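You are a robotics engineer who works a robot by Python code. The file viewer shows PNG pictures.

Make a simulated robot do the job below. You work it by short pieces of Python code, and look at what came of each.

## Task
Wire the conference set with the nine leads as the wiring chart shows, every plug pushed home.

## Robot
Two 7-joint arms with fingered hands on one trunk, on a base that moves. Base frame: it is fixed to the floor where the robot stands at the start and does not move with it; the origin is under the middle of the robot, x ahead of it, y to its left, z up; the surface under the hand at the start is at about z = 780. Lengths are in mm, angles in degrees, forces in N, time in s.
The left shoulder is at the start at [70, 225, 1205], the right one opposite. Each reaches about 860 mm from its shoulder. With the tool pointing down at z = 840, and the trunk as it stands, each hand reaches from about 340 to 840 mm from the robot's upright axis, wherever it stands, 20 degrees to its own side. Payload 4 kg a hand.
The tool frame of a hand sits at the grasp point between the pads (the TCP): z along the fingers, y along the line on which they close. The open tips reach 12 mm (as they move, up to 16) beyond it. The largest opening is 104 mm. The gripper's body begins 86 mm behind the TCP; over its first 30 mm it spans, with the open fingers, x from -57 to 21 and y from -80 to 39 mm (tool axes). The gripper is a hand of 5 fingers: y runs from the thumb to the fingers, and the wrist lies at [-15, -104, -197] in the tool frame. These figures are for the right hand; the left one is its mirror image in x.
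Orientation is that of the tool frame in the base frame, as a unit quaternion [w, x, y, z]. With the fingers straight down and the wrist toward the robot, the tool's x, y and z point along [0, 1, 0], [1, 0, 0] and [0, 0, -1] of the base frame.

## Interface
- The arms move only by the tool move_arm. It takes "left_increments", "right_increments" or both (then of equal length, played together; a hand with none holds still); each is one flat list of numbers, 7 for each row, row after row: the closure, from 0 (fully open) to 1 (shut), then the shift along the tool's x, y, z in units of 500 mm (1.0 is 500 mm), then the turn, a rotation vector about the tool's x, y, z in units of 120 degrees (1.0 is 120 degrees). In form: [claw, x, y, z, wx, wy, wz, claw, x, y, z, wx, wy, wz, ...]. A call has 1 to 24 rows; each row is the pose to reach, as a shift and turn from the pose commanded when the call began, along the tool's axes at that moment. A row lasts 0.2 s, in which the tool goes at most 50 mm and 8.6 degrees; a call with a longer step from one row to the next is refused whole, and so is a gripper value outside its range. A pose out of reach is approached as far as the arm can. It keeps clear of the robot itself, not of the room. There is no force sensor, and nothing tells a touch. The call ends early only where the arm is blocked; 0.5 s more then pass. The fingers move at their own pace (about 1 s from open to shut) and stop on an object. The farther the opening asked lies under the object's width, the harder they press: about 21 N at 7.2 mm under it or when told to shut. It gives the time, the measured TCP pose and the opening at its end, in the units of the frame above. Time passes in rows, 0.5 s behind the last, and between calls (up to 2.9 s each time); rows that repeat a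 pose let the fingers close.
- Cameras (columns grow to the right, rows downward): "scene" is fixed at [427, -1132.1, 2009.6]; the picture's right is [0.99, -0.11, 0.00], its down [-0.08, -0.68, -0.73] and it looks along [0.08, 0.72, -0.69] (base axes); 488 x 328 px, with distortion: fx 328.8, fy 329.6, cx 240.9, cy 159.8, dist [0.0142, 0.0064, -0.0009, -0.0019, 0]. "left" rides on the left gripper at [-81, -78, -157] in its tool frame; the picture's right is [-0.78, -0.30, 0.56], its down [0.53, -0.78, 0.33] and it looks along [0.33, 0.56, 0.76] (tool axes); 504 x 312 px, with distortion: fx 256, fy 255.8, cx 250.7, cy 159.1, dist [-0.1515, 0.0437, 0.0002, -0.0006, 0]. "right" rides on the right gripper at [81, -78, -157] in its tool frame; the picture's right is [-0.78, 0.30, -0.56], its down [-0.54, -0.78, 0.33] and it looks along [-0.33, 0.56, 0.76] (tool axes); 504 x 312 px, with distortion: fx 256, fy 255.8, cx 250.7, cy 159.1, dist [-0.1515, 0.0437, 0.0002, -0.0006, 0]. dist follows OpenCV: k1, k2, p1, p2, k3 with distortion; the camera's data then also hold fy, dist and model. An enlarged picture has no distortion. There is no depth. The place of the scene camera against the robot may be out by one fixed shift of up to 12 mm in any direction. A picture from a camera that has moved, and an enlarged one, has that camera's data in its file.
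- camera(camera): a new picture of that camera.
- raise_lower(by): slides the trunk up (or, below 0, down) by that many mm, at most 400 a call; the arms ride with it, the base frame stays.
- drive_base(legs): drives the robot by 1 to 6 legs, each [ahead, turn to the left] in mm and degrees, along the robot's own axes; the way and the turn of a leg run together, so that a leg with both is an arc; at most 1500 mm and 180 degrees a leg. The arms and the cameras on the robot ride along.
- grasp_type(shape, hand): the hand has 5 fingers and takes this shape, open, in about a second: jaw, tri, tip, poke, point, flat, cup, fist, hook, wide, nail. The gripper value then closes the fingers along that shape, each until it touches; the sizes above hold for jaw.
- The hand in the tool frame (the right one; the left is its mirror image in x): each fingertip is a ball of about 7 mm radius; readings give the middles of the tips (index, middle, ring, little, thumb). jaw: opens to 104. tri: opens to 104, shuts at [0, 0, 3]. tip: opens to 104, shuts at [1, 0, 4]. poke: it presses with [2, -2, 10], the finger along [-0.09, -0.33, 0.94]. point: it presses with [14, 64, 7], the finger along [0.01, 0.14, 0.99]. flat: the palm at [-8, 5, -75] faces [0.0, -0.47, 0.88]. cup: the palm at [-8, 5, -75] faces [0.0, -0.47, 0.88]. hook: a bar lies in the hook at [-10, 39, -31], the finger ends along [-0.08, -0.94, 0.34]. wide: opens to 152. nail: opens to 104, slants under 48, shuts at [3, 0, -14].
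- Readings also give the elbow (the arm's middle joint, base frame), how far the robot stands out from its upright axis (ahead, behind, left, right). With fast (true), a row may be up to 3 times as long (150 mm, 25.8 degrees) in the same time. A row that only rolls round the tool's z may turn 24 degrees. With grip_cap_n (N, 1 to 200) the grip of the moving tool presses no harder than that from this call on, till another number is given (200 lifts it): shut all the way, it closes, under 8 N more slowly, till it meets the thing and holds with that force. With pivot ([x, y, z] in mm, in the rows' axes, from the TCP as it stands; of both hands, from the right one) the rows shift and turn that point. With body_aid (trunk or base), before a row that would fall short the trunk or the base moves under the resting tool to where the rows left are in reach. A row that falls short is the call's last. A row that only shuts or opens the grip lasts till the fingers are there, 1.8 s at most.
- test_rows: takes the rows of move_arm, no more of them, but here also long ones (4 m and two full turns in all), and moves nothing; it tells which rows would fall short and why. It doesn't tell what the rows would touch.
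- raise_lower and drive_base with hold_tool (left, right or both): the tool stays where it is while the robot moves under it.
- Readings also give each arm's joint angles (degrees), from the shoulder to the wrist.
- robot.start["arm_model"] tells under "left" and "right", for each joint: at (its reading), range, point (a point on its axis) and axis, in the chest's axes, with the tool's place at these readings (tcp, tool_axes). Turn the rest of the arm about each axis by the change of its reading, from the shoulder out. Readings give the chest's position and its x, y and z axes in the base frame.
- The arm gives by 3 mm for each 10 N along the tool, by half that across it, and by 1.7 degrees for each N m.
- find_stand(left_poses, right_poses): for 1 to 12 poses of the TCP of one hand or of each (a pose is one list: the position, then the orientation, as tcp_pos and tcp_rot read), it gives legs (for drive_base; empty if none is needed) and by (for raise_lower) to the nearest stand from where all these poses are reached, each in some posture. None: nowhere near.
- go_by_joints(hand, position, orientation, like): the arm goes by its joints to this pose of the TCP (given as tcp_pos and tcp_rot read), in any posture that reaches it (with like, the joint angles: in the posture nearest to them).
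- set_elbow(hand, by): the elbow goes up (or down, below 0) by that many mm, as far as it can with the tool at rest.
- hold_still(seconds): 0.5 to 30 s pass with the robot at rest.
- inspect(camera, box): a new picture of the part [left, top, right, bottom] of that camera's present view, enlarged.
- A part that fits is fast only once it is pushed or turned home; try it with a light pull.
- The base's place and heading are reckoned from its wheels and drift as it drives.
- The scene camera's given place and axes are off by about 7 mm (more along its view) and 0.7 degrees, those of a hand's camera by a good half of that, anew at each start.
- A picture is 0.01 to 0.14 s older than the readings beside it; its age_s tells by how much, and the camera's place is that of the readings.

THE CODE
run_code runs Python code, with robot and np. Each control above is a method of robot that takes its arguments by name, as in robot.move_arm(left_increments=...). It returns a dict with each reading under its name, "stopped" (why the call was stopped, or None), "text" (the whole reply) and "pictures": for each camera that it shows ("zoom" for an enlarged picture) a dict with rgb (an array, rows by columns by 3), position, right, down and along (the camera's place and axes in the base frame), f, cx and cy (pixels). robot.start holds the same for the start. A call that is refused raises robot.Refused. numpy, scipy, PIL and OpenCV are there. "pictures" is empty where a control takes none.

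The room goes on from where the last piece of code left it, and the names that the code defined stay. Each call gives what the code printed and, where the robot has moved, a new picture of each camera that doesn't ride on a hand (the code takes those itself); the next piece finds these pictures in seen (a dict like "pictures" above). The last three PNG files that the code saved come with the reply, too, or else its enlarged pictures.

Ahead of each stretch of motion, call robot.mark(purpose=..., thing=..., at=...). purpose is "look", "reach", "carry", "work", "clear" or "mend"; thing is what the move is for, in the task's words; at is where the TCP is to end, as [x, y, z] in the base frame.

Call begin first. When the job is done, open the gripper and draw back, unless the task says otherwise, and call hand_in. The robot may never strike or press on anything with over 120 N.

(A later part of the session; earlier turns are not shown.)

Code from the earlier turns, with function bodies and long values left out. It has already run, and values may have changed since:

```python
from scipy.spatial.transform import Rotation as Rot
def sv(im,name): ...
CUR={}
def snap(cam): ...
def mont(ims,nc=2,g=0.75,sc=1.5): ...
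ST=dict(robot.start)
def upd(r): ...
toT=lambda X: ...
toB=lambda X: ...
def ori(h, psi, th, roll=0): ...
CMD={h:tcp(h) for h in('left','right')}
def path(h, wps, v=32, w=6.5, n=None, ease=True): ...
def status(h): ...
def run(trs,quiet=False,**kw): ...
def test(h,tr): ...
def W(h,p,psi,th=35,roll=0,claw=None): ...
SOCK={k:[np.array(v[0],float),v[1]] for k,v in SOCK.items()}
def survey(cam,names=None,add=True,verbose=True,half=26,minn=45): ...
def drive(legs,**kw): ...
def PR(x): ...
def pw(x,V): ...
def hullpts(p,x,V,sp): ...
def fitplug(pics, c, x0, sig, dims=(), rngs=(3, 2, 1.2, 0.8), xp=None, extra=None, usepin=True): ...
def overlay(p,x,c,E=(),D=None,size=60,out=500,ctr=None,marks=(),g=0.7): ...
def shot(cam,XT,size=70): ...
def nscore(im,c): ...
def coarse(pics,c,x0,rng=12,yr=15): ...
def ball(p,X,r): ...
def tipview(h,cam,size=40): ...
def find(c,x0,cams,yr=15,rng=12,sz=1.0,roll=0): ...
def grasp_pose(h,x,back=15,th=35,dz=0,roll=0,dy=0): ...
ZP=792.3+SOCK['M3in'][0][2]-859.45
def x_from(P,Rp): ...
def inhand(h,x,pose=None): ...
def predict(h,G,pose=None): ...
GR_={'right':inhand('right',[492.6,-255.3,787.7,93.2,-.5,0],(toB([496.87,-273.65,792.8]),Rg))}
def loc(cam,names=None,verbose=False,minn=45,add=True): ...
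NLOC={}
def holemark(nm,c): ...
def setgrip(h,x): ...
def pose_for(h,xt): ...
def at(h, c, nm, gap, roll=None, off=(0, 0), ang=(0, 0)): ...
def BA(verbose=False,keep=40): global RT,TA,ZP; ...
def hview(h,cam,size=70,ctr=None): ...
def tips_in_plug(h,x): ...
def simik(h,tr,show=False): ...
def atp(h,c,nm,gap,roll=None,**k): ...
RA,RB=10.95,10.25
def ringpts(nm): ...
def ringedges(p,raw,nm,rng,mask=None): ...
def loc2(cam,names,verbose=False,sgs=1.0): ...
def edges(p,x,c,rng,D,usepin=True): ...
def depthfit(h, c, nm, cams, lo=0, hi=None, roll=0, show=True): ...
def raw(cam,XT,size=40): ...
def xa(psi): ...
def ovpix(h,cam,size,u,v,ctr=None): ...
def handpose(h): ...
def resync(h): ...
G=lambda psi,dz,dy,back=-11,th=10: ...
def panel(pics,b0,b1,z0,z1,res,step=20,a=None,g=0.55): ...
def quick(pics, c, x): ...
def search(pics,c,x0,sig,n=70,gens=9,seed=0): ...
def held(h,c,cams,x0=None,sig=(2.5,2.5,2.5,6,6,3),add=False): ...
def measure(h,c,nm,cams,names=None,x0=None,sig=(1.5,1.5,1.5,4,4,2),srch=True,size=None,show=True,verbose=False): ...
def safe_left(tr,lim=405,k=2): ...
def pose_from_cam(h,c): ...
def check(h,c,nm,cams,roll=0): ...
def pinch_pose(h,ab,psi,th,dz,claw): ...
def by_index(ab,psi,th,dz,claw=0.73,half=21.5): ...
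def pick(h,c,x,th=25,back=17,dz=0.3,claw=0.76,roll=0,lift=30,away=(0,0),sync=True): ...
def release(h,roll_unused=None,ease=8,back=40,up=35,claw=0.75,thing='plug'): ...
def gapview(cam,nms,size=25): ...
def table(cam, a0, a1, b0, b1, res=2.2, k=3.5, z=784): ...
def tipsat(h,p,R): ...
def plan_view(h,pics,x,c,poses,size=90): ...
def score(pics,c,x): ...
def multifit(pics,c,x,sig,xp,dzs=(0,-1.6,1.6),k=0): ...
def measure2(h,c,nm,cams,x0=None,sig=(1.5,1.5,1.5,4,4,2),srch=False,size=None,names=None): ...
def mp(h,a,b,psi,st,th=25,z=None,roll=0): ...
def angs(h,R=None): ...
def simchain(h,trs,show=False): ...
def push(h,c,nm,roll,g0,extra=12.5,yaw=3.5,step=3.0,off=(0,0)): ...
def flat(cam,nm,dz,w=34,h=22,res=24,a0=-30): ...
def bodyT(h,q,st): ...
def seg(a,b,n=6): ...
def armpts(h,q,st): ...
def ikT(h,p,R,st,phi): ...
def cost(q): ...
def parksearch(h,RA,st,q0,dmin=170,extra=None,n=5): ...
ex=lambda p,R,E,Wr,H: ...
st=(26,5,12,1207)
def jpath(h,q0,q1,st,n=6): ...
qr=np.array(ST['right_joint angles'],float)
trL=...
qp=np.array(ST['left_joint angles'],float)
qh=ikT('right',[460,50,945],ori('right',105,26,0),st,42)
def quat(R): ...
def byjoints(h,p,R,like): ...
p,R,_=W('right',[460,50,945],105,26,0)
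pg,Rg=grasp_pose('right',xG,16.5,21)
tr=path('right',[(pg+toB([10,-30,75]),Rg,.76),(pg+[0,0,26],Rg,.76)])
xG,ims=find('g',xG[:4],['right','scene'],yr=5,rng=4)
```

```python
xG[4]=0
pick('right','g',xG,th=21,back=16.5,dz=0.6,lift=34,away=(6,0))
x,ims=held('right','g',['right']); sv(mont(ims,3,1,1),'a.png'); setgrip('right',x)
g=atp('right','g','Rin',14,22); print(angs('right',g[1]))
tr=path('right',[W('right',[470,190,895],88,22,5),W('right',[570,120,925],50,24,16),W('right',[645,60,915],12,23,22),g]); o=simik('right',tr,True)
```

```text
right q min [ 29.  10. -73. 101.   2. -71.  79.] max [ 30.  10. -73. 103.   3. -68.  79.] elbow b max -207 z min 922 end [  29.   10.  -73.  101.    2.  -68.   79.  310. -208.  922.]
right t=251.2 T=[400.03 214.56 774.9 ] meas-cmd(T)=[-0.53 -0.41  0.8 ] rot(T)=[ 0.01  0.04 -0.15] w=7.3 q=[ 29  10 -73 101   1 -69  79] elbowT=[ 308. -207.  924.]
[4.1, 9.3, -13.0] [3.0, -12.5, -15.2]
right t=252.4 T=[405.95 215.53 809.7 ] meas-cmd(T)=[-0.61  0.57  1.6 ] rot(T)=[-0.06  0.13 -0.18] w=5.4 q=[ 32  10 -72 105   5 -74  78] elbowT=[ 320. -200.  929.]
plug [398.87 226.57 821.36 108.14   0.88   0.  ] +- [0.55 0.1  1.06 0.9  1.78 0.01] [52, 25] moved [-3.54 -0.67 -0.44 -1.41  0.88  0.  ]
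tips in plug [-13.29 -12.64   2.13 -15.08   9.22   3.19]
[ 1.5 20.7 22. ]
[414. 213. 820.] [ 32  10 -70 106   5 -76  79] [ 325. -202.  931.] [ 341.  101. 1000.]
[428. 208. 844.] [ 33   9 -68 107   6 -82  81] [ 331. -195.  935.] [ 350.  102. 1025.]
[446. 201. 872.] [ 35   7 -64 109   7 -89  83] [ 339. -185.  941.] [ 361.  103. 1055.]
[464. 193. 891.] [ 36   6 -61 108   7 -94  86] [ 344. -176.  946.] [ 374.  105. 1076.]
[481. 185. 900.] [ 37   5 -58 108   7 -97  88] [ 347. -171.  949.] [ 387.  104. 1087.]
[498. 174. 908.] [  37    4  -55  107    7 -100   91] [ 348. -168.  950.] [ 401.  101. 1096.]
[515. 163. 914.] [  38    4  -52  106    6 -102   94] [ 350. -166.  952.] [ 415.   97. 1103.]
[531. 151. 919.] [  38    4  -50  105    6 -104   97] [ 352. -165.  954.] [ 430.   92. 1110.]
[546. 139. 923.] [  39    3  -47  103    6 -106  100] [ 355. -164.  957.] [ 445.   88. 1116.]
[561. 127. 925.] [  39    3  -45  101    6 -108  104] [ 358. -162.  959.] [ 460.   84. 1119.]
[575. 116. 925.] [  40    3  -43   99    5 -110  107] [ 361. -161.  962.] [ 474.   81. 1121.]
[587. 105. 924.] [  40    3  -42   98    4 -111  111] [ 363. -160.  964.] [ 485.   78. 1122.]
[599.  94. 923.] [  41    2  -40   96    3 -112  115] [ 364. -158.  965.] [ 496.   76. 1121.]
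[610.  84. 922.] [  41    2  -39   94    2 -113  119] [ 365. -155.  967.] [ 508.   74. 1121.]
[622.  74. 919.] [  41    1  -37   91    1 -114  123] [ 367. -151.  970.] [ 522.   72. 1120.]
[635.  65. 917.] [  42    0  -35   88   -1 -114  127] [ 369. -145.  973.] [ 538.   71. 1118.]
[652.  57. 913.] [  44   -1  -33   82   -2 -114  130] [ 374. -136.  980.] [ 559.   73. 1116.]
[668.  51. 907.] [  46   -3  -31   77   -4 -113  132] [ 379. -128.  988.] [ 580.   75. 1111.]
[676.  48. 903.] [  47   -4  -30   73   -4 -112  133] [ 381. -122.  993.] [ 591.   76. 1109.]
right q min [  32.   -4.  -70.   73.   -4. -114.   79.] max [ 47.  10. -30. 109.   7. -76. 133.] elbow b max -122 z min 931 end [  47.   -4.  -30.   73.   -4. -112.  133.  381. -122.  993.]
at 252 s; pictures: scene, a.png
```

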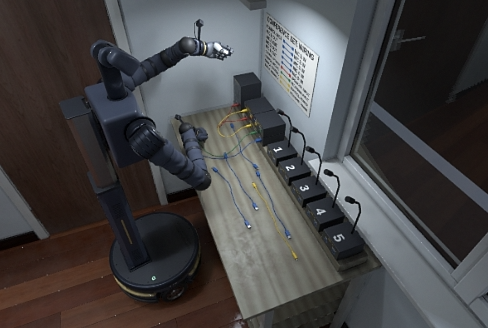

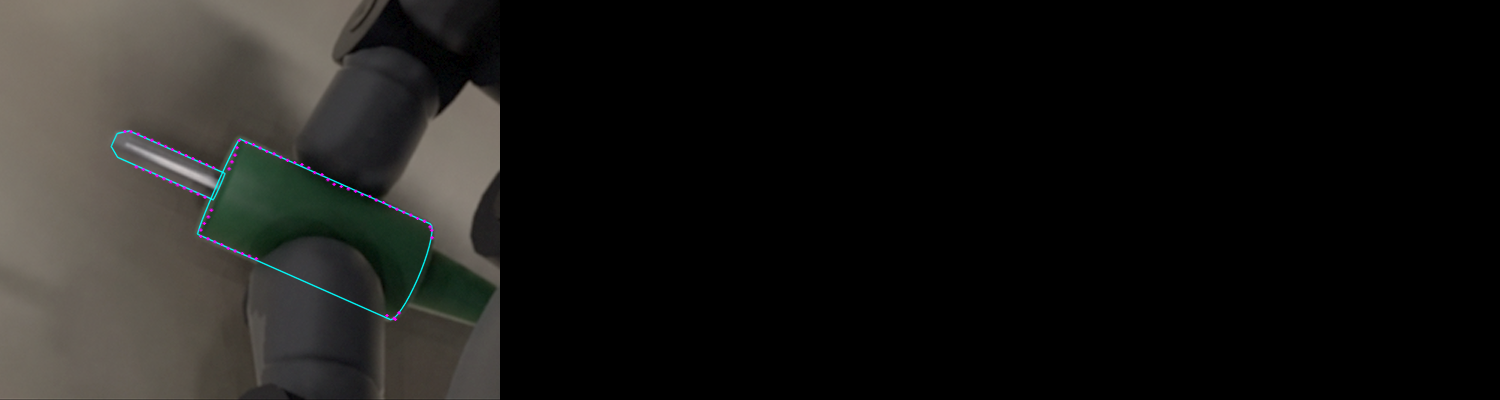

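```python
g=atp('right','g','Rin',14,25)
tr=path('right',[W('right',[470,185,890],95,24,10),W('right',[575,110,920],58,26,24),W('right',[650,56,912],16,23,26),g]); o=simik('right',tr); test('right',tr)
robot.mark(purpose='carry',thing='green lead plug to RECORDER INPUT',at=[float(v) for v in atp('right','g','Rin',2,25)[0]])
run({'right':tr})
x=measure2('right','g','Rin',['right','scene','left'],srch=True,sig=(2,2,2,5,5,2))
```

```text
right q min [  32.    4.  -70.   75.    6. -111.   78.] max [ 50.  10. -38. 108.  19. -76. 142.] elbow b max -157 z min 932 end [  50.    4.  -39.   75.   11. -111.  142.  401. -157. 1006.]
every row is in reach
right fingertips at the last pose, as now bent (base frame): [[646.0, 200.0, 914.0], [620.0, 187.0, 952.0], [603.0, 185.0, 953.0], [590.0, 182.0, 954.0], [639.0, 219.0, 923.0]]
right t=256.9 T=[674.49  50.96 904.5 ] meas-cmd(T)=[-1.24  1.9   1.03] rot(T)=[-0.02 -0.02  0.13] w=5.4 q=[  54    7  -47   75   20 -109  148] elbowT=[ 417. -174. 1023.]
Traceback (most recent call last):
  File "code109", line 17, in measure2
    for cam in cams: loc2(cam,names)
                     ~~~~^^^^^^^^^^^
  File "code53", line 22, in loc2
    E={nm:ringedges(apply(r_,d0+d),r_,nm,rng) for nm,r_ in raws.items()}; E={k:e for k,e in E.items() if len(e[0])>=16}
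          ~~~~~~~~~^^^^^^^^^^^^^^^^^^^^^^^^^^
  File "code53", line 6, in ringedges
    c=SOCK[nm][1]; X=ringpts(nm); uv=proj(p,X); T=np.roll(uv,-1,0)-np.roll(uv,1,0); N=np.stack([T[:,1],-T[:,0]],1); N/=np.linalg.norm(N,axis=1)[:,None]+1e-9
                     ~~~~~~~^^^^
  File "code53", line 4, in ringpts
    def ringpts(nm): return toB(SOCK[nm][0]+np.stack([0*_r,RA*np.cos(_r),RB*np.sin(_r)],1))
                                                           ~~^~~~~~~~~~~
ValueError: operands could not be broadcast together with shapes (63,3) (60,)
at 257 s; pictures: scene, 3094_zoom.png, 3095_zoom.png, 3096_zoom.png
```

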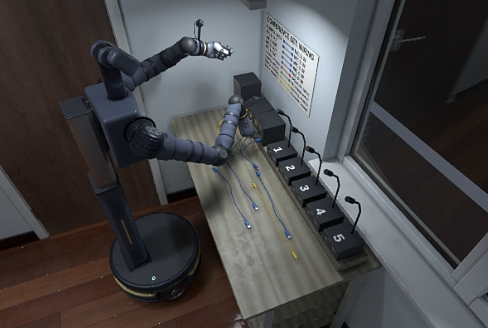

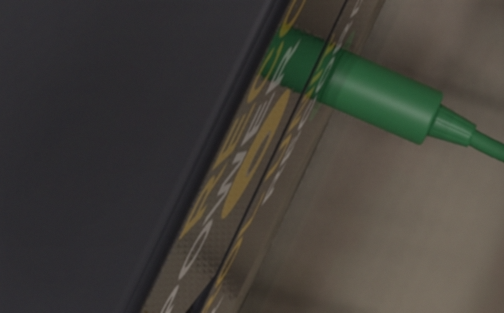

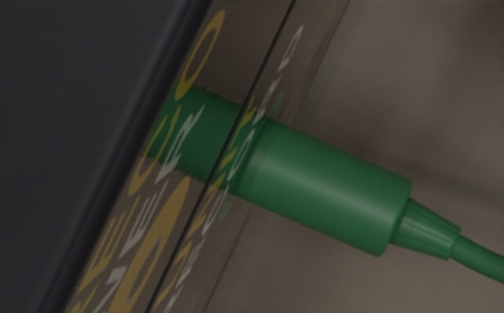

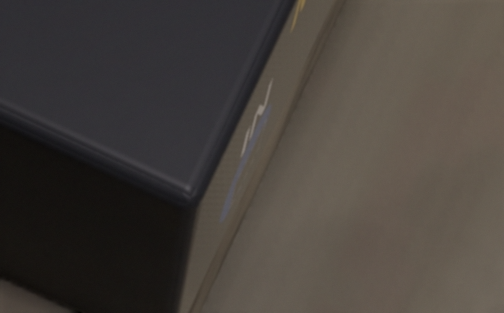

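```python
import linecache
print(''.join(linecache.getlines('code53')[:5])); print(RB)
import types
fs={k:v for k,v in globals().items() if isinstance(v,types.FunctionType)}
def gl(co):
    s=set()
    import dis
    for i in dis.get_instructions(co):
        if i.opname=='LOAD_GLOBAL': s.add(i.argval)
    for c_ in co.co_consts:
        if isinstance(c_,types.CodeType): s|=gl(c_)
    return s
used={}
for k,v in fs.items():
    for n_ in gl(v.__code__):
        if n_ in globals(): used.setdefault(n_,[]).append(k)
print({n_:(type(globals()[n_]).__name__,used[n_][:2]) for n_ in used if not isinstance(globals()[n_],(types.FunctionType,types.ModuleType))})
print({n_:(fs[n_].__code__.co_filename,[ (u_,fs[u_].__code__.co_filename) for u_ in used[n_] if int(fs[u_].__code__.co_filename[4:])<88]) for n_ in used if n_ in fs and fs[n_].__code__.co_filename.startswith('code') and int(fs[n_].__code__.co_filename[4:])>=88})
```

```text
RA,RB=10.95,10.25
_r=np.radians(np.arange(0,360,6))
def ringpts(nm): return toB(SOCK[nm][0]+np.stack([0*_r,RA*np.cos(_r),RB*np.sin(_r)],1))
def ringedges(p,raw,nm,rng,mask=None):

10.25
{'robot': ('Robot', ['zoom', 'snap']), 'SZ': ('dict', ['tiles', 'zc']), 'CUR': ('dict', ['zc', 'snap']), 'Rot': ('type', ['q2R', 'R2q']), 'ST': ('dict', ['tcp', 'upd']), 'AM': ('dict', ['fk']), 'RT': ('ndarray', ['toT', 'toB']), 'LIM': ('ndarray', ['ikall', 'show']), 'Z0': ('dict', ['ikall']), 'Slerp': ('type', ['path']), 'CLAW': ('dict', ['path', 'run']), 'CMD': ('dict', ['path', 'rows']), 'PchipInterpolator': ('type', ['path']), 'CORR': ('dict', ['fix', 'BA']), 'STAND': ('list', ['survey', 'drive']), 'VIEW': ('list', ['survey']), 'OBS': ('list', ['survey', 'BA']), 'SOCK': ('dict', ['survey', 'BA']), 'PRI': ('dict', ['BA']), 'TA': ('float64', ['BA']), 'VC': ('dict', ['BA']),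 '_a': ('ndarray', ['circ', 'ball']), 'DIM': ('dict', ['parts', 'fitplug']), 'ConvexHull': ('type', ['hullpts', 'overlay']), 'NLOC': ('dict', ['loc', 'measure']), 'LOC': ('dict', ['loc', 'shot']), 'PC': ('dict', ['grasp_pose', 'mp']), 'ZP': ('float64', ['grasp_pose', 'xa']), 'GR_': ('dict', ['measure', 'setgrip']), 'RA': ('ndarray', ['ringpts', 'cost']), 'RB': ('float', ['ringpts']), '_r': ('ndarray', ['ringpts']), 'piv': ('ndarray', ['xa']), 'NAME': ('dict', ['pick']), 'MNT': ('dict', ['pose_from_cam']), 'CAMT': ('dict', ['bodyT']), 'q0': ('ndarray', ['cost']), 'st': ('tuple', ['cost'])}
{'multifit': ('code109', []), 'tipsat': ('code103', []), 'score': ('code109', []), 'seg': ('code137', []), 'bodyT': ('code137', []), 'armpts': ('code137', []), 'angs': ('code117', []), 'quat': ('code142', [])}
at 257 s; pictures: none, as the robot has not moved
```

```python
RA=10.95
x=measure2('right','g','Rin',['right','scene','left'],srch=True,sig=(2,2,2,5,5,2))
```

```text
starts [(85, np.float64(917.2)), (87, np.float64(916.9)), (84, np.float64(917.0))]
all: plug [686.2   47.5  916.89  -0.25   0.61  25.  ] +- [0.09 0.04 0.35] tip [-17.15   0.56   0.17] edges [51, 30, 0, 22, 0, 0] rings [5, 6, 2] moved [-3.15  0.61  0.03 -0.25  0.61  0.  ]
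  tips in plug [-12.06 -11.41   1.07 -13.95  10.45   2.09]
at 257 s; pictures: a.png
```

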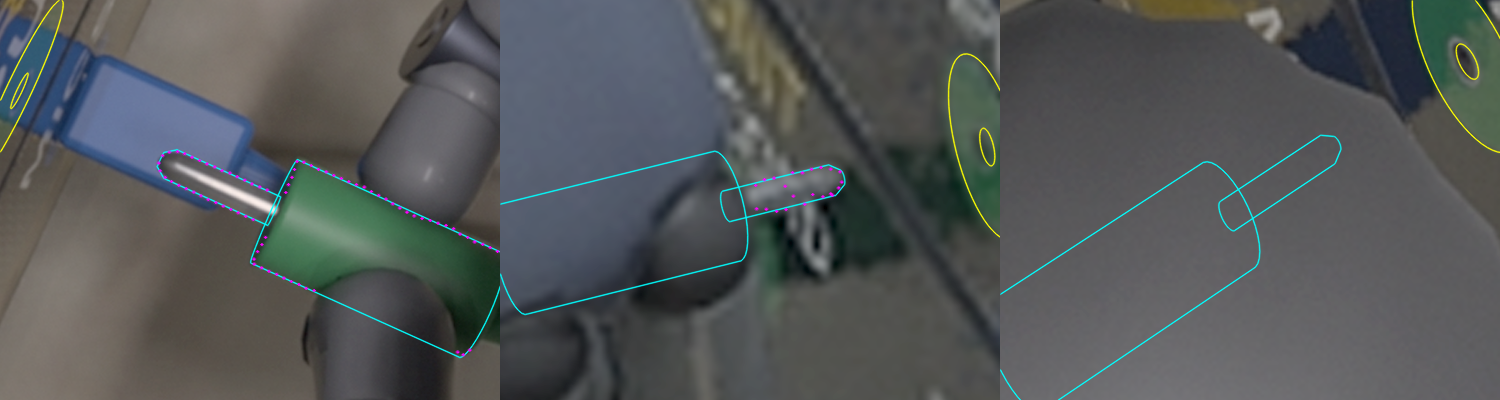

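```python
setgrip('right',x)
tr=path('right',[atp('right','g','Rin',2.4,25)],v=7,w=2.5,ease=False); run({'right':tr})
x=measure2('right','g','Rin',['right','scene'])
```

```text
right t=257.8 T=[690.86  49.6  904.5 ] meas-cmd(T)=[0.52 1.21 0.95] rot(T)=[ 0.06 -0.12 -0.24] w=5.4 q=[  55    6  -46   70   20 -107  146] elbowT=[ 418. -169. 1030.]
starts [(85, np.float64(916.1)), (86, np.float64(915.9)), (78, np.float64(917.8))]
all: plug [701.94  47.56 915.91  -0.32  -1.91  25.  ] +- [0.16 0.05 0.53] tip [-1.42  0.6  -1.41] edges [54, 31, 0, 13] rings [0, 4] moved [ 0.99  0.68 -0.95 -0.32 -1.91  0.  ]
by cmd tip [-1.91 -0.49 -2.4 ]  outer: plug [701.54  47.27 915.67  -0.31  -1.9   25.  ] +- [0.66 0.63 0.57] tip [-1.82  0.32 -1.64] [0, 14]
  tips in plug [-10.83 -12.15   2.2  -13.06   9.68   3.19]
at 258 s; pictures: scene, a.png
```

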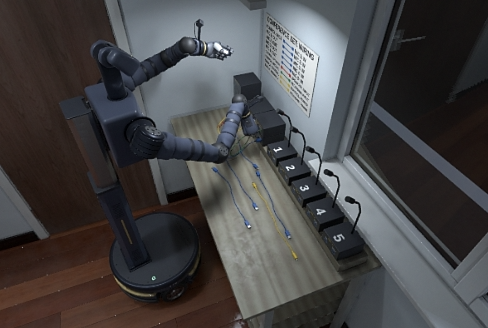

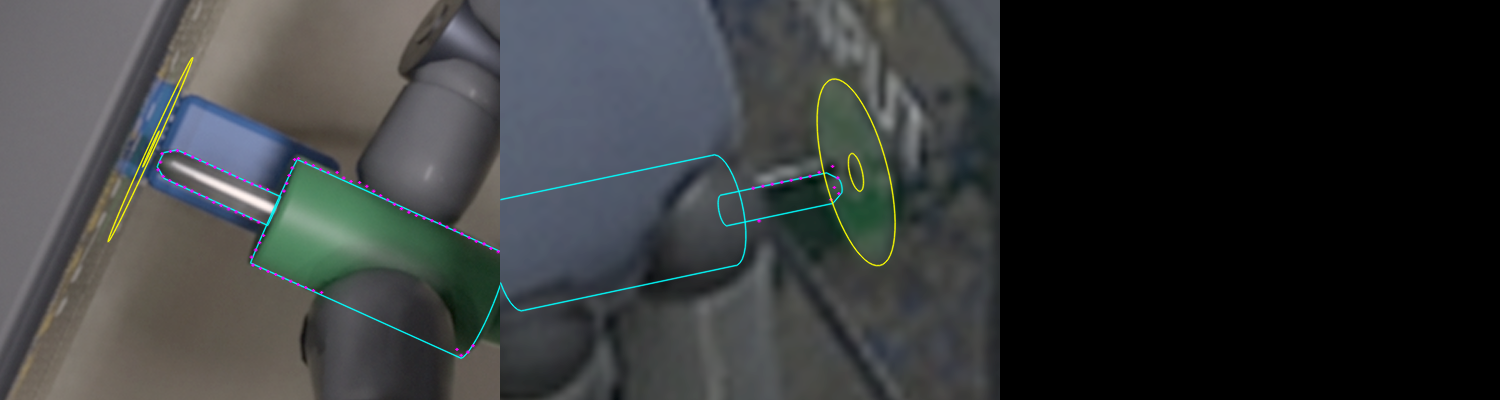

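```python
xp=predict('right',GR_['right']); xp[0]+=0.7
p=shot('scene',xp[:3]+[6,0,0],40)
ims=[raw('scene',xp[:3]+[9,0,0],30),overlay(p,xp,'g',size=30,marks=[holemark('Rin','g')],ctr=xp[:3]+[9,0,0])]
loc2('left',['Rin','Rpw','Sr','M1in','M1out','Sc']); ims.append(raw('left',xp[:3]+[12,0,0],40))
sv(mont(ims,3,1,1),'a.png')
```

```text
at 258 s; pictures: a.png
```

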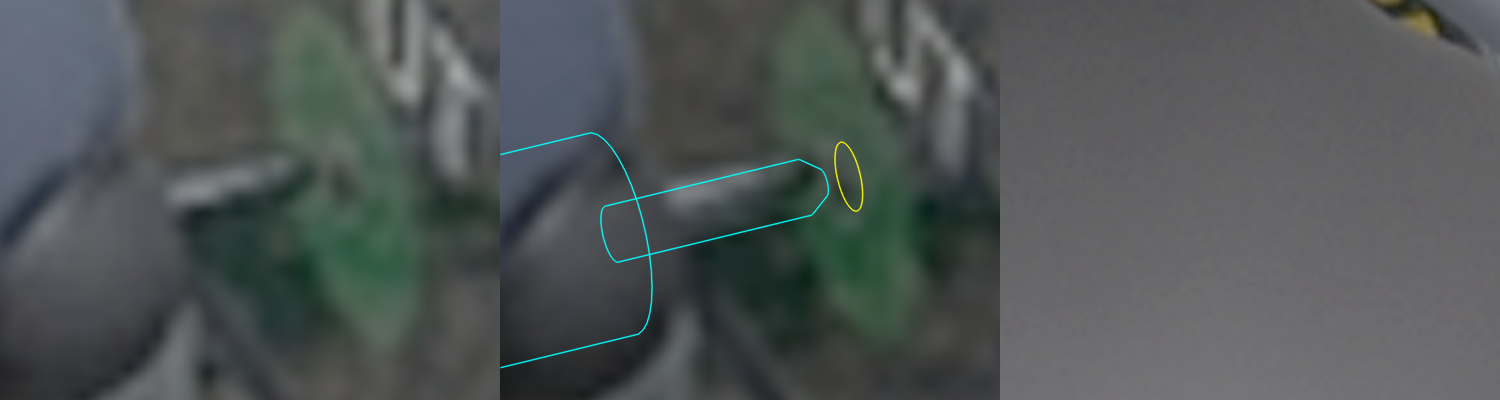

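```python
xp[1]+=0.5; xp[2]+=0.7; setgrip('right',xp)
robot.mark(purpose='work',thing='green lead plug into RECORDER INPUT',at=[float(v) for v in atp('right','g','Rin',-13.7,25)[0]])
run({'right':[atp('right','g','Rin',g_,25) for g_ in(0.7,-1.5,-4,-6.5)]})
x0=predict('right',GR_['right']); x0[0]-=2
x=measure2('right','g','Rin',['right','scene'],x0=x0,sig=(2.5,1,1,3,3,2),srch=True); sv(raw('scene',SOCK['Rin'][0]-[5,0,0],30),'b.png')
```

```text
right t=259.1 T=[696.73  49.56 904.  ] meas-cmd(T)=[-1.81  1.67  1.15] rot(T)=[ 0.06 -0.12 -0.24] w=5.3 q=[  56    6  -47   68   21 -106  146] elbowT=[ 424. -169. 1035.]
starts [(58, np.float64(916.2)), (54, np.float64(916.3)), (54, np.float64(916.3))]
all: plug [708.33  48.44 916.22   2.67  -3.    25.  ] +- [0.21 0.06 0.68] tip [ 4.95  2.2  -1.35] edges [50, 14, 0, 8] rings [0, 3] moved [ 0.48  1.56 -0.64  2.67 -3.    0.  ]
by cmd tip [ 6.79  0.65 -2.55]  outer: plug [709.26  47.72 915.73   2.67  -3.    25.  ] +- [0.8  0.68 0.63] tip [ 5.87  1.48 -1.84] [0, 6]
  tips in plug [-12.35 -12.47   1.57 -15.84   9.32   3.06]
at 259 s; pictures: scene, a.png, b.png
```

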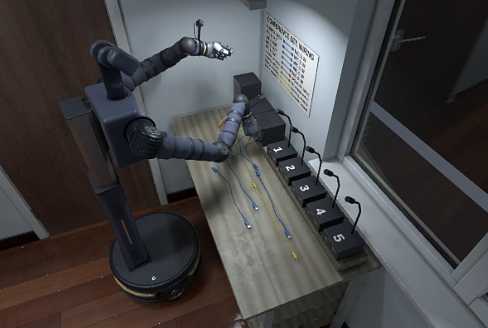

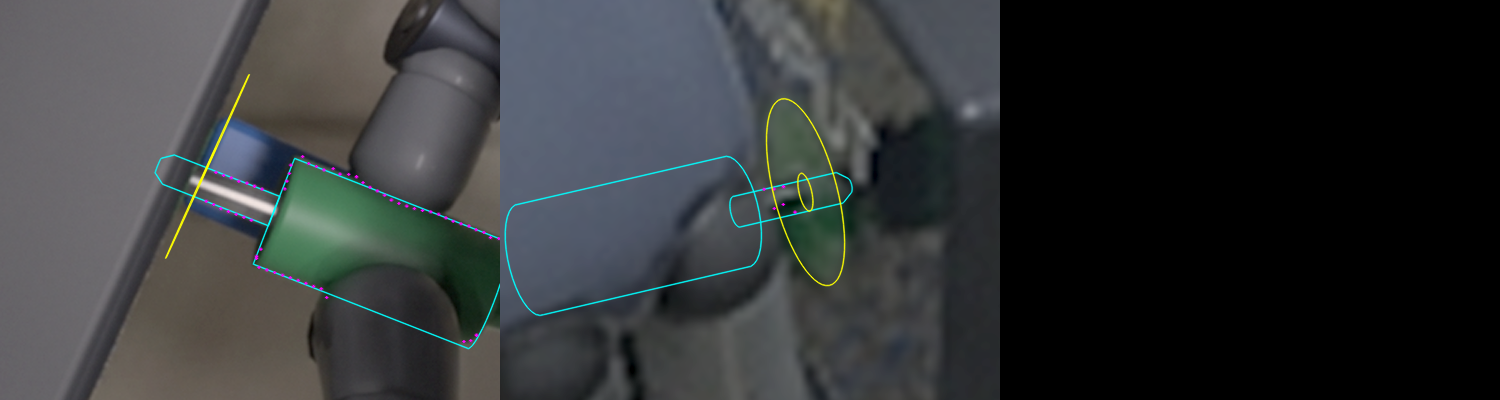

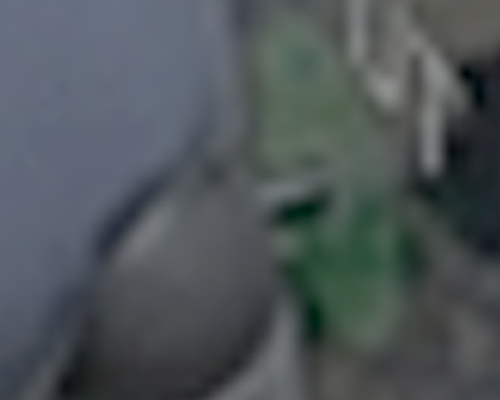

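```python
push('right','g','Rin',25,-6.5,extra=12.5,yaw=3.5,off=(0.3,0.3))
snap('right'); snap('scene'); sv(mont([raw(k,SOCK['Rin'][0]-[12,0,0],60) for k in('right','scene')],2,1,1.2),'c.png')
release('right',ease=8,back=52,up=30,thing='green plug in RECORDER INPUT')
x=check('right','g','Rin',['right','scene']); gapview('right',['Rin','Crec'])
```

```text
right t=261.0 T=[710.14  51.22 904.6 ] meas-cmd(T)=[-8.18  2.34  1.45] rot(T)=[0.34 0.15 0.01] w=5.7 q=[  59    4  -46   61   20 -104  147] elbowT=[ 428. -151. 1050.]
right t=263.5 T=[658.44  36.45 931.7 ] meas-cmd(T)=[ 0.12 -0.06  1.22] rot(T)=[ 0.02 -0.48 -0.17] w=26.0 q=[  55   10  -49   82   25 -115  155] elbowT=[ 424. -189. 1032.]
Rin gap face-panel 0.47 +- 0.14 lat [0.12 0.55] ang [ 0.12 -0.11  0.  ] [62, 0, 46, 0]
at 263 s; pictures: scene, c.png, a.png, b.png
```

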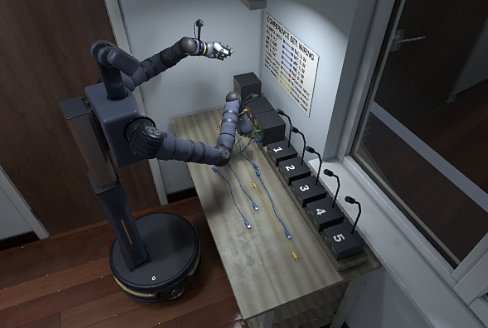

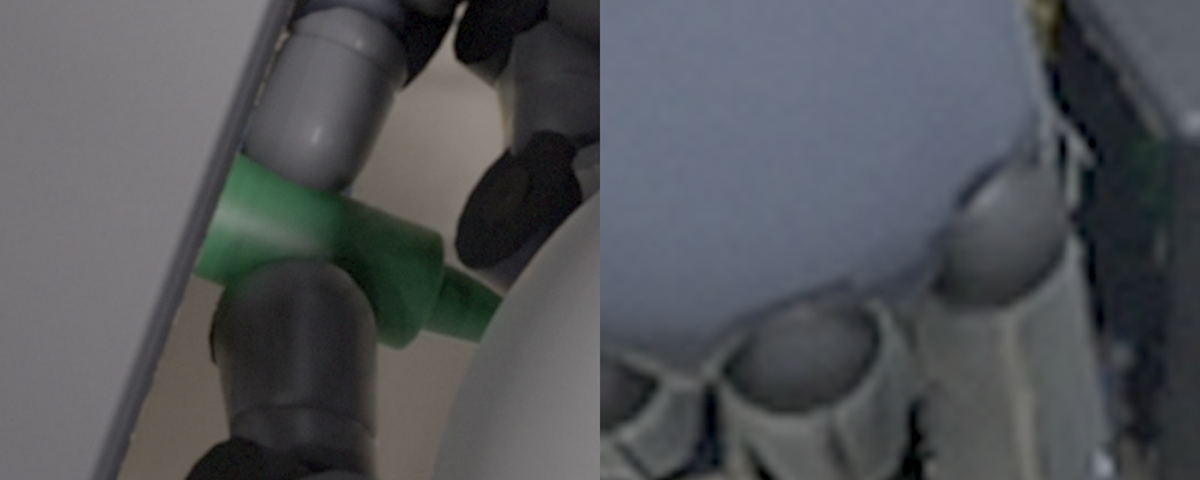

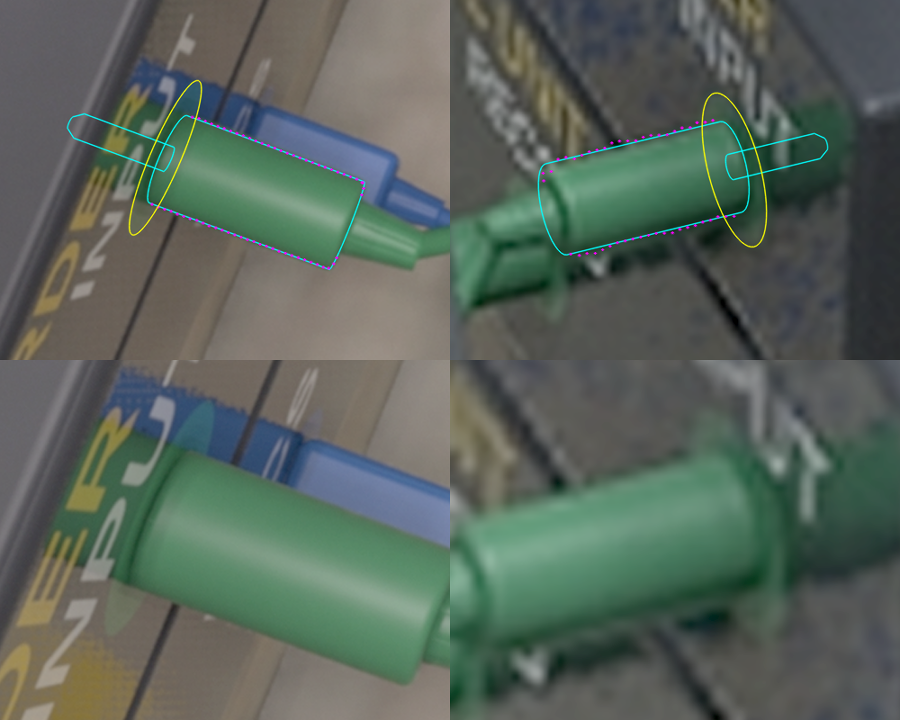

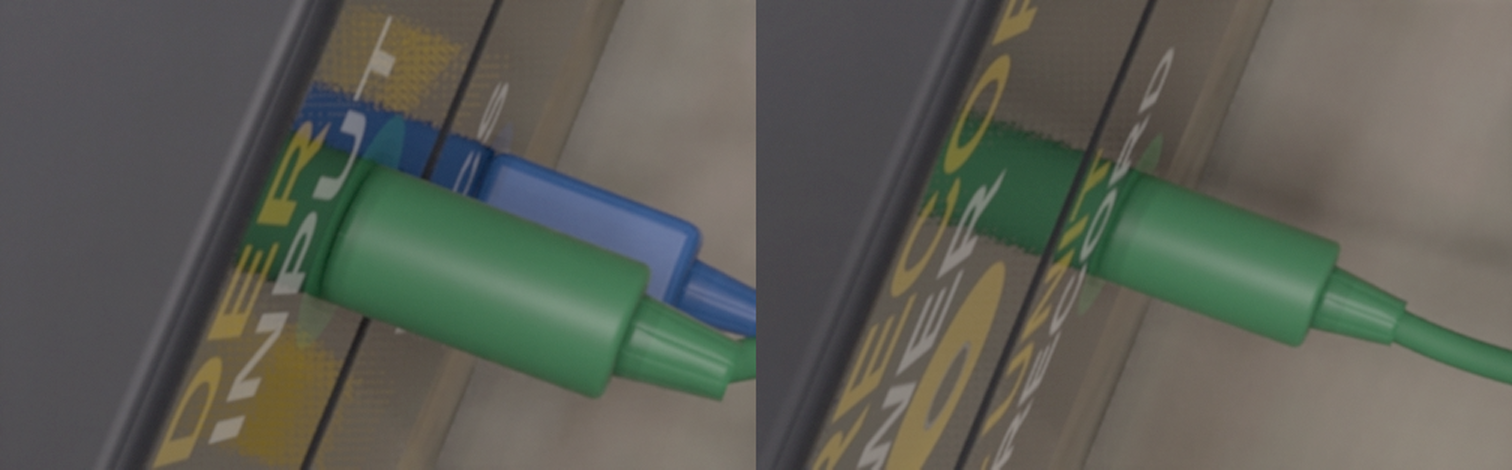

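```python
loc('scene',add=False); loc('right',add=False)
xY=np.array([586,-182,ZP,89,0,0.])
pg,Rg=grasp_pose('right',xY,17.5,25)
tr=path('right',[W('right',[615,-10,945],22,25,24,.76),W('right',[585,-140,890],70,25,8,.76),(pg+toB([0,4,55]),Rg,.76),(pg+[0,0,26],Rg,.76)]); o=simik('right',tr)
robot.mark(purpose='reach',thing='second yellow lead, first plug',at=[float(v) for v in pg])
run({'right':tr})
for cam in['right','scene']: loc(cam,add=False)
print(NLOC)
xY,ims=find('y',xY[:4],['right','scene'],yr=8,rng=8); sv(mont(ims,3,1,1),'a.png'); sv(table('right',500,680,-280,-80,res=5,k=2.5),'b.png'); sv(table('scene',330,720,-260,420,k=6),'c.png')
```

```text
right q min [  42.   14.  -77.   84.   30. -114.   84.] max [ 61.  74. -53. 119.  42. -26. 157.] elbow b max -209 z min 1042 end [  42.   71.  -77.  105.   31.  -26.   86.  289. -487. 1119.]
right t=267.5 T=[ 586.11 -194.46  800.8 ] meas-cmd(T)=[0.53 0.49 1.01] rot(T)=[ 0.07 -0.01 -0.06] w=26.0 q=[ 26  69 -56 106  36 -30  75] elbowT=[ 271. -487. 1089.]
{'right': 4, 'left': 0, 'scene': 19}
plug [ 585.31 -184.78  787.55   91.6     0.13    0.  ] +- [0.27 0.12 0.61 0.73 1.52 0.01] [51, 22, 0, 8]
at 267 s; pictures: scene, a.png, b.png, c.png
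```

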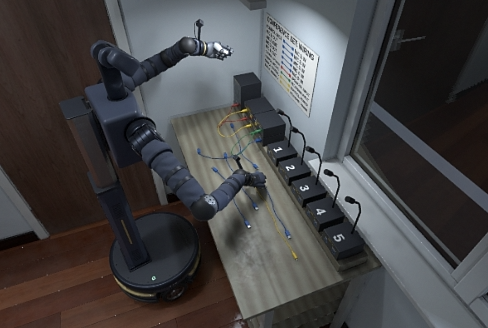

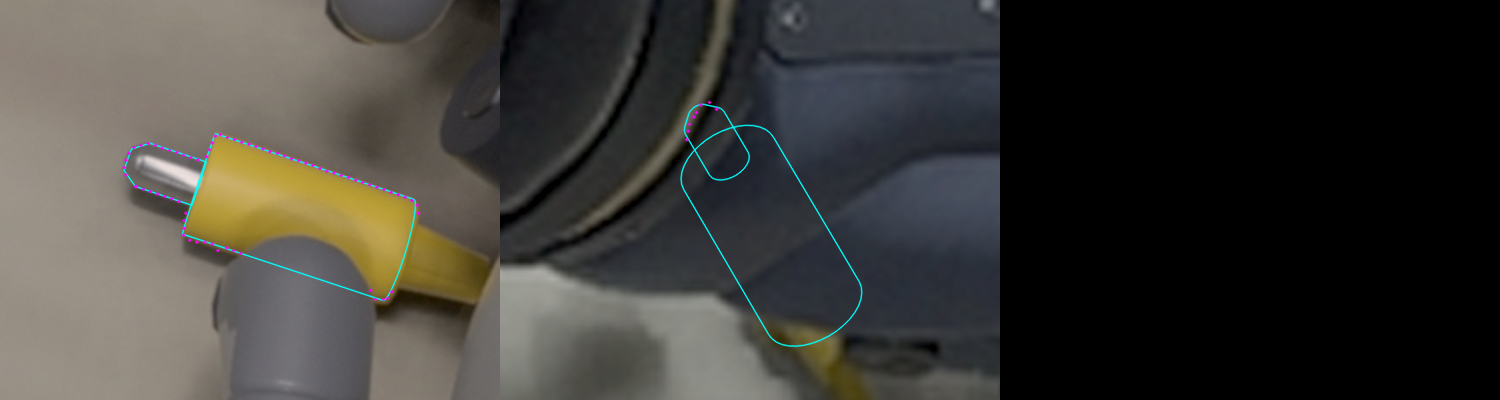

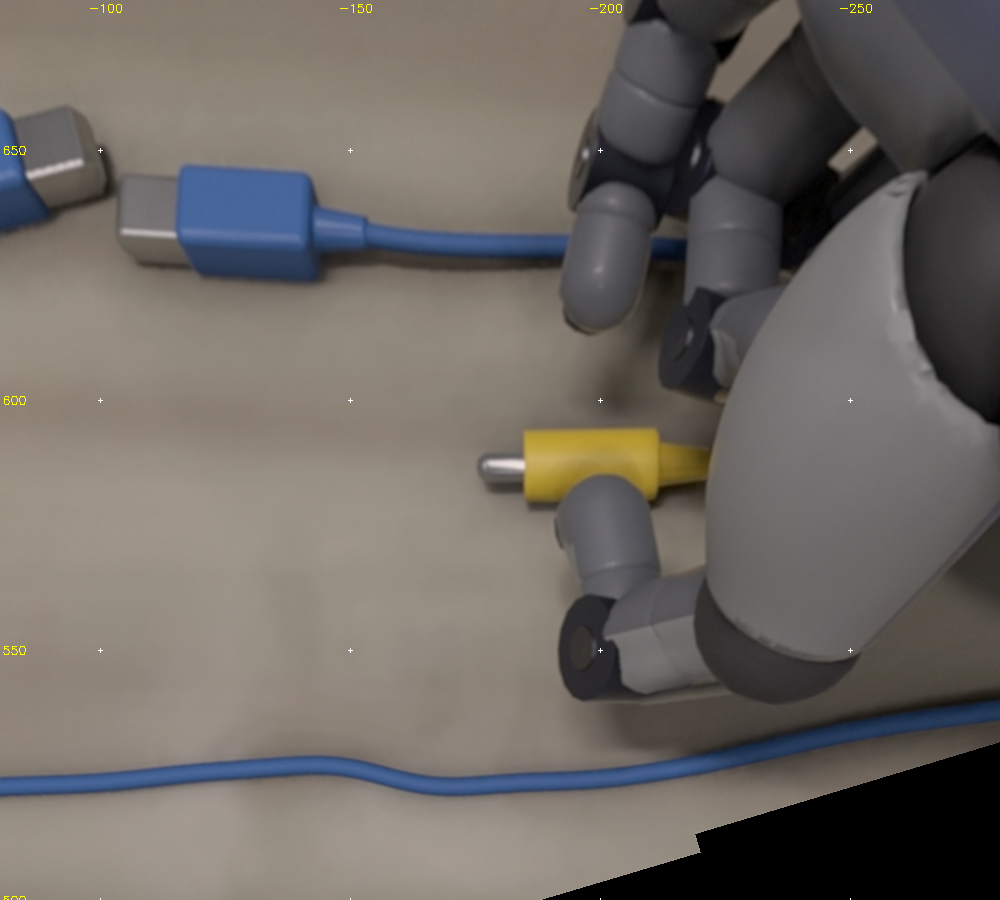

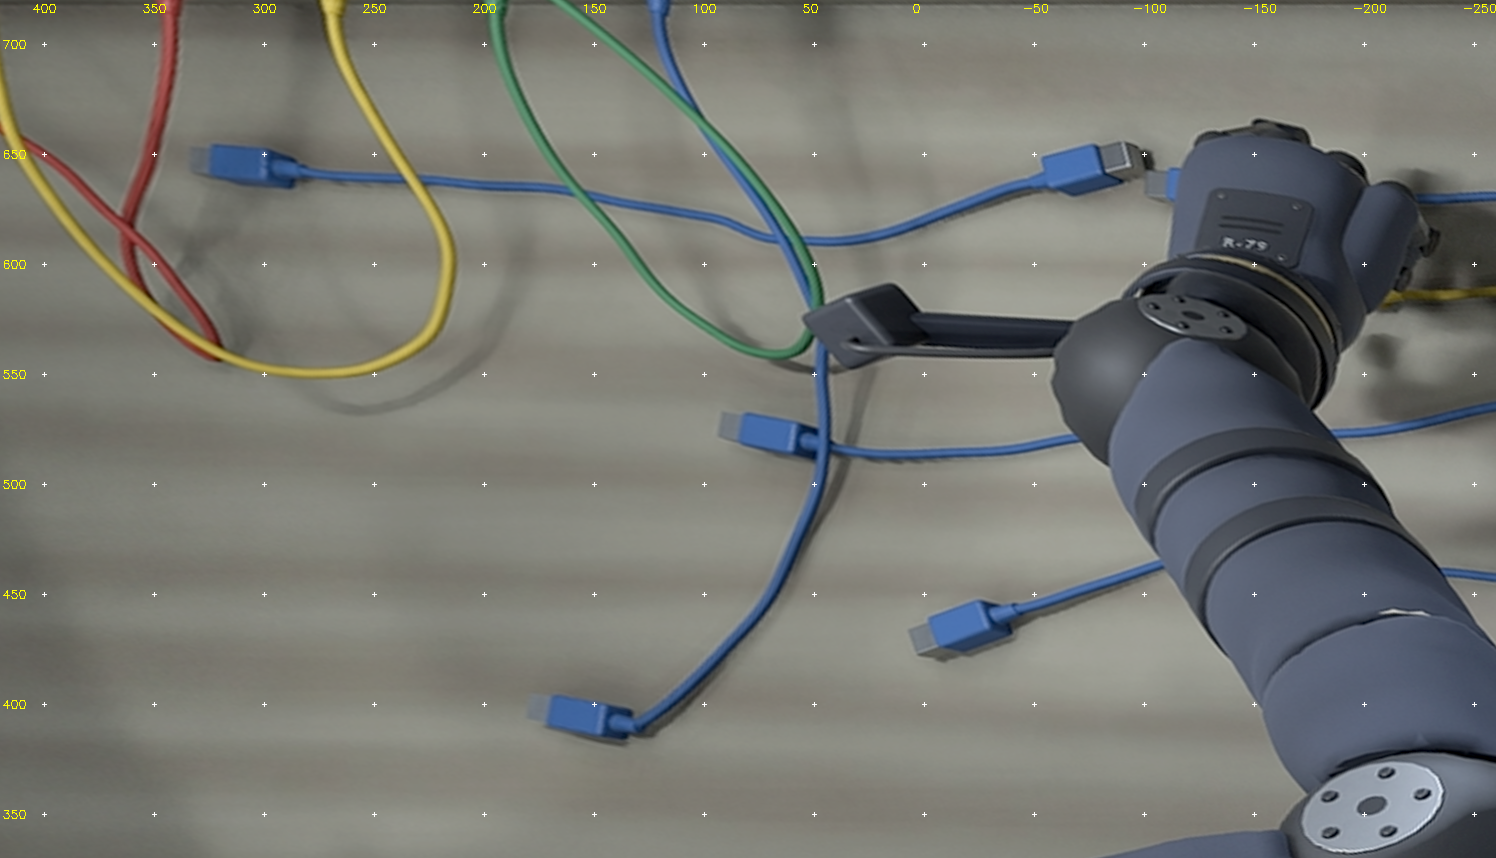

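```python
xY[4]=0
pick('right','y',xY,th=26,back=18.3,dz=0.4,lift=34,away=(0,8))
x,ims=held('right','y',['right']); sv(mont(ims,3,1,1),'a.png'); setgrip('right',x)
g=atp('right','y','Rpw',14,17); print(angs('right',g[1]))
tr=path('right',[W('right',[575,-90,900],85,27,5),W('right',[585,50,965],62,28,15),W('right',[640,120,940],22,27,19),g]); o=simik('right',tr,True)
test('right',tr+[atp('right','y','Rpw',-21.5,17,ang=(-5,0))])
```

```text
right q min [ 26.  68. -59. 100.  40. -26.  69.] max [ 27.  70. -59. 103.  41. -23.  70.] elbow b max -482 z min 1084 end [  26.   68.  -59.  100.   40.  -23.   69.  273. -482. 1084.]
right t=269.7 T=[ 583.55 -197.63  773.3 ] meas-cmd(T)=[-1.93  0.66 -0.97] rot(T)=[-0.14  0.28  0.04] w=8.3 q=[ 26  68 -59 101  39 -24  69] elbowT=[ 273. -482. 1082.]
[3.6, 8.5, -14.2] [2.9, -14.2, -15.0]
right t=271.1 T=[ 584.93 -189.32  807.7 ] meas-cmd(T)=[-0.55  0.97 -0.57] rot(T)=[-0.16  0.13  0.01] w=5.2 q=[ 28  70 -58 106  41 -28  70] elbowT=[ 272. -489. 1098.]
plug [ 578.53 -177.53  821.58   94.85   -0.7     0.  ] +- [0.42 0.13 0.88 0.93 1.86 0.01] [52, 21] moved [-6.78 -0.75  0.53  3.25 -0.7  -0.  ]
tips in plug [-14.69 -13.59  -0.68 -15.29   7.27   0.95]
[-3.4 25.7 17. ]
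[ 584. -183.  817.] [ 29  70 -57 107  42 -30  71] [ 274. -487. 1097.] [ 483. -285.  989.]
[ 581. -167.  835.] [ 30  70 -56 111  41 -36  74] [ 277. -485. 1096.] [ 480. -268. 1007.]
[ 578. -145.  856.] [ 32  68 -54 114  41 -43  77] [ 285. -480. 1092.] [ 478. -244. 1030.]
[ 576. -123.  876.] [ 34  65 -54 117  41 -50  80] [ 296. -470. 1085.] [ 477. -220. 1052.]
[575. -99. 894.] [ 37  62 -53 119  41 -57  83] [ 311. -457. 1076.] [ 477. -195. 1071.]
[575. -74. 910.] [ 40  57 -53 120  40 -65  88] [ 329. -438. 1064.] [ 476. -165. 1089.]
[576. -44. 927.] [ 44  50 -53 120  38 -74  94] [ 351. -409. 1052.] [ 476. -130. 1108.]
[577. -14. 943.] [ 47  43 -53 119  37 -83  99] [ 374. -375. 1043.] [ 476.  -94. 1126.]
[580.  16. 956.] [ 50  37 -54 116  36 -90 105] [ 394. -340. 1039.] [ 479.  -59. 1141.]
[583.  40. 964.] [ 53  31 -54 113  35 -95 109] [ 407. -308. 1037.] [ 482.  -29. 1151.]
[587.  58. 965.] [ 54  27 -55 110  33 -99 114] [ 415. -282. 1034.] [ 484.   -4. 1154.]
[594.  74. 963.] [  55   22  -56  106   30 -102  120] [ 420. -256. 1033.] [ 487.   22. 1153.]
[603.  89. 960.] [  56   18  -57  102   27 -104  125] [ 424. -232. 1033.] [ 492.   48. 1150.]
[612. 102. 956.] [  57   14  -59   97   26 -105  130] [ 427. -210. 1037.] [ 500.   71. 1147.]
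[622. 112. 951.] [  59   11  -60   92   25 -106  136] [ 430. -191. 1042.] [ 508.   92. 1143.]
[631. 118. 946.] [  60    9  -61   87   25 -107  141] [ 432. -175. 1048.] [ 518.  109. 1139.]
[640. 120. 940.] [  61    7  -62   82   26 -107  146] [ 433. -163. 1054.] [ 528.  121. 1134.]
[648. 119. 934.] [  63    5  -64   77   26 -108  151] [ 435. -152. 1060.] [ 537.  134. 1128.]
[657. 117. 925.] [  64    3  -65   71   27 -108  156] [ 436. -139. 1067.] [ 550.  145. 1119.]
[668. 114. 915.] [  65    0  -66   64   28 -107  160] [ 435. -124. 1074.] [ 565.  156. 1109.]
[676. 112. 907.] [  66   -2  -66   58   27 -107  162] [ 432. -110. 1077.] [ 578.  163. 1101.]
[681. 111. 902.] [  66   -4  -65   55   26 -106  163] [ 430. -102. 1077.] [ 585.  167. 1097.]
right q min [  29.   -4.  -66.   55.   25. -108.   71.] max [ 66.  70. -53. 120.  42. -30. 163.] elbow b max -102 z min 1033 end [  66.   -4.  -65.   55.   26. -106.  163.  430. -102. 1077.]
every row is in reach
right fingertips at the last pose, as now bent (base frame): [[664.0, 272.0, 912.0], [634.0, 269.0, 950.0], [615.0, 269.0, 950.0], [602.0, 269.0, 948.0], [660.0, 292.0, 920.0]]
at 271 s; pictures: scene, a.png
```

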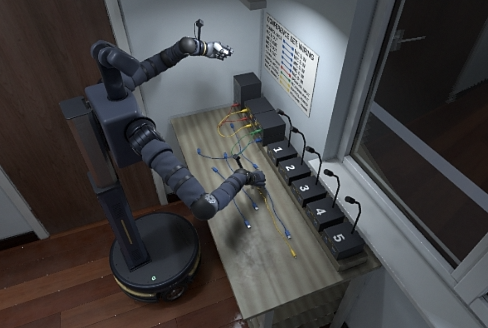

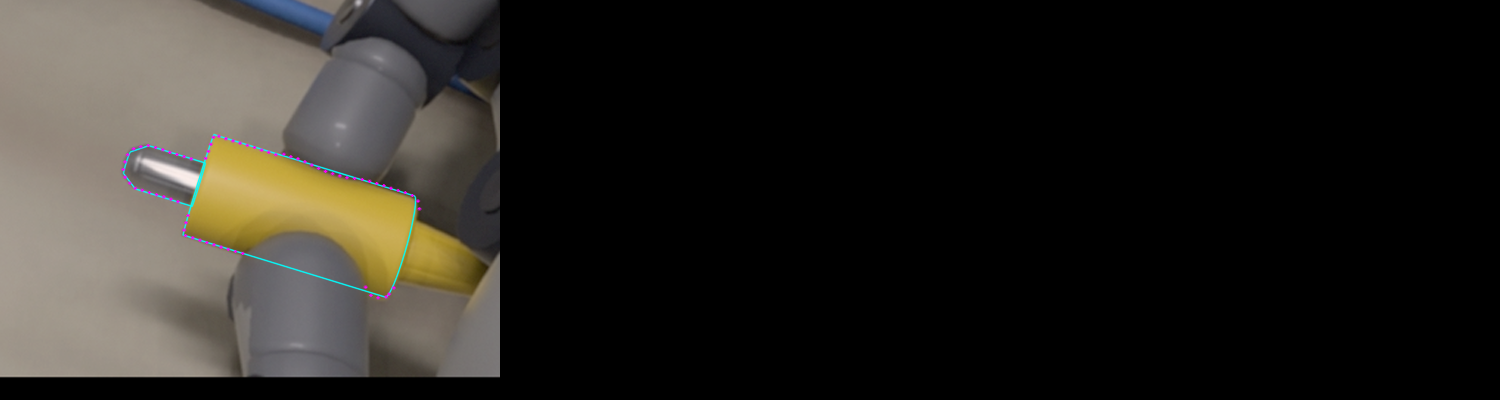

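```python
g=atp('right','y','Rpw',14,17)
tr=path('right',[W('right',[558,-90,895],90,27,5),W('right',[555,60,960],72,28,14),W('right',[595,122,955],42,28,19),W('right',[648,120,932],14,26,19),g]); o=simik('right',tr)
r=test('right',tr+[atp('right','y','Rpw',-21.5,17,ang=(-5,0))])
robot.mark(purpose='carry',thing='yellow lead plug to RECORDER POWER',at=[float(v) for v in atp('right','y','Rpw',2,17)[0]])
if 'every row' in r['text']:
    run({'right':tr})
    x=measure2('right','y','Rpw',['right','scene'],srch=True,sig=(2,2,2,5,5,2))
    loc('scene',add=False); sv(table('scene',330,720,-420,260,k=6),'c.png')
```

```text
right q min [  29.   -4.  -68.   55.   26. -108.   70.] max [ 66.  70. -54. 123.  43. -30. 163.] elbow b max -102 z min 1028 end [  66.   -4.  -66.   55.   27. -106.  163.  431. -102. 1079.]
every row is in reach
right fingertips at the last pose, as now bent (base frame): [[664.0, 272.0, 912.0], [634.0, 269.0, 950.0], [615.0, 269.0, 950.0], [602.0, 269.0, 948.0], [660.0, 292.0, 920.0]]
right t=276.3 T=[678.88 113.18 902.8 ] meas-cmd(T)=[-1.98  1.97  0.43] rot(T)=[ 0.31 -0.01  0.08] w=4.9 q=[  66   -3  -67   55   28 -106  164] elbowT=[ 431. -105. 1082.]
starts [(82, np.float64(917.3)), (79, np.float64(916.9)), (82, np.float64(917.4))]
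all: plug [689.61 111.31 917.35  -1.97   4.02  17.  ] +- [0.11 0.06 0.29] tip [-18.43  -1.87   1.01] edges [52, 22, 12, 15] rings [6, 7] moved [-4.4  -1.56  0.38 -1.97  4.02  0.  ]
  tips in plug [-13.04 -10.59   0.48 -13.99   9.97   1.63]
at 276 s; pictures: scene, a.png, c.png
```

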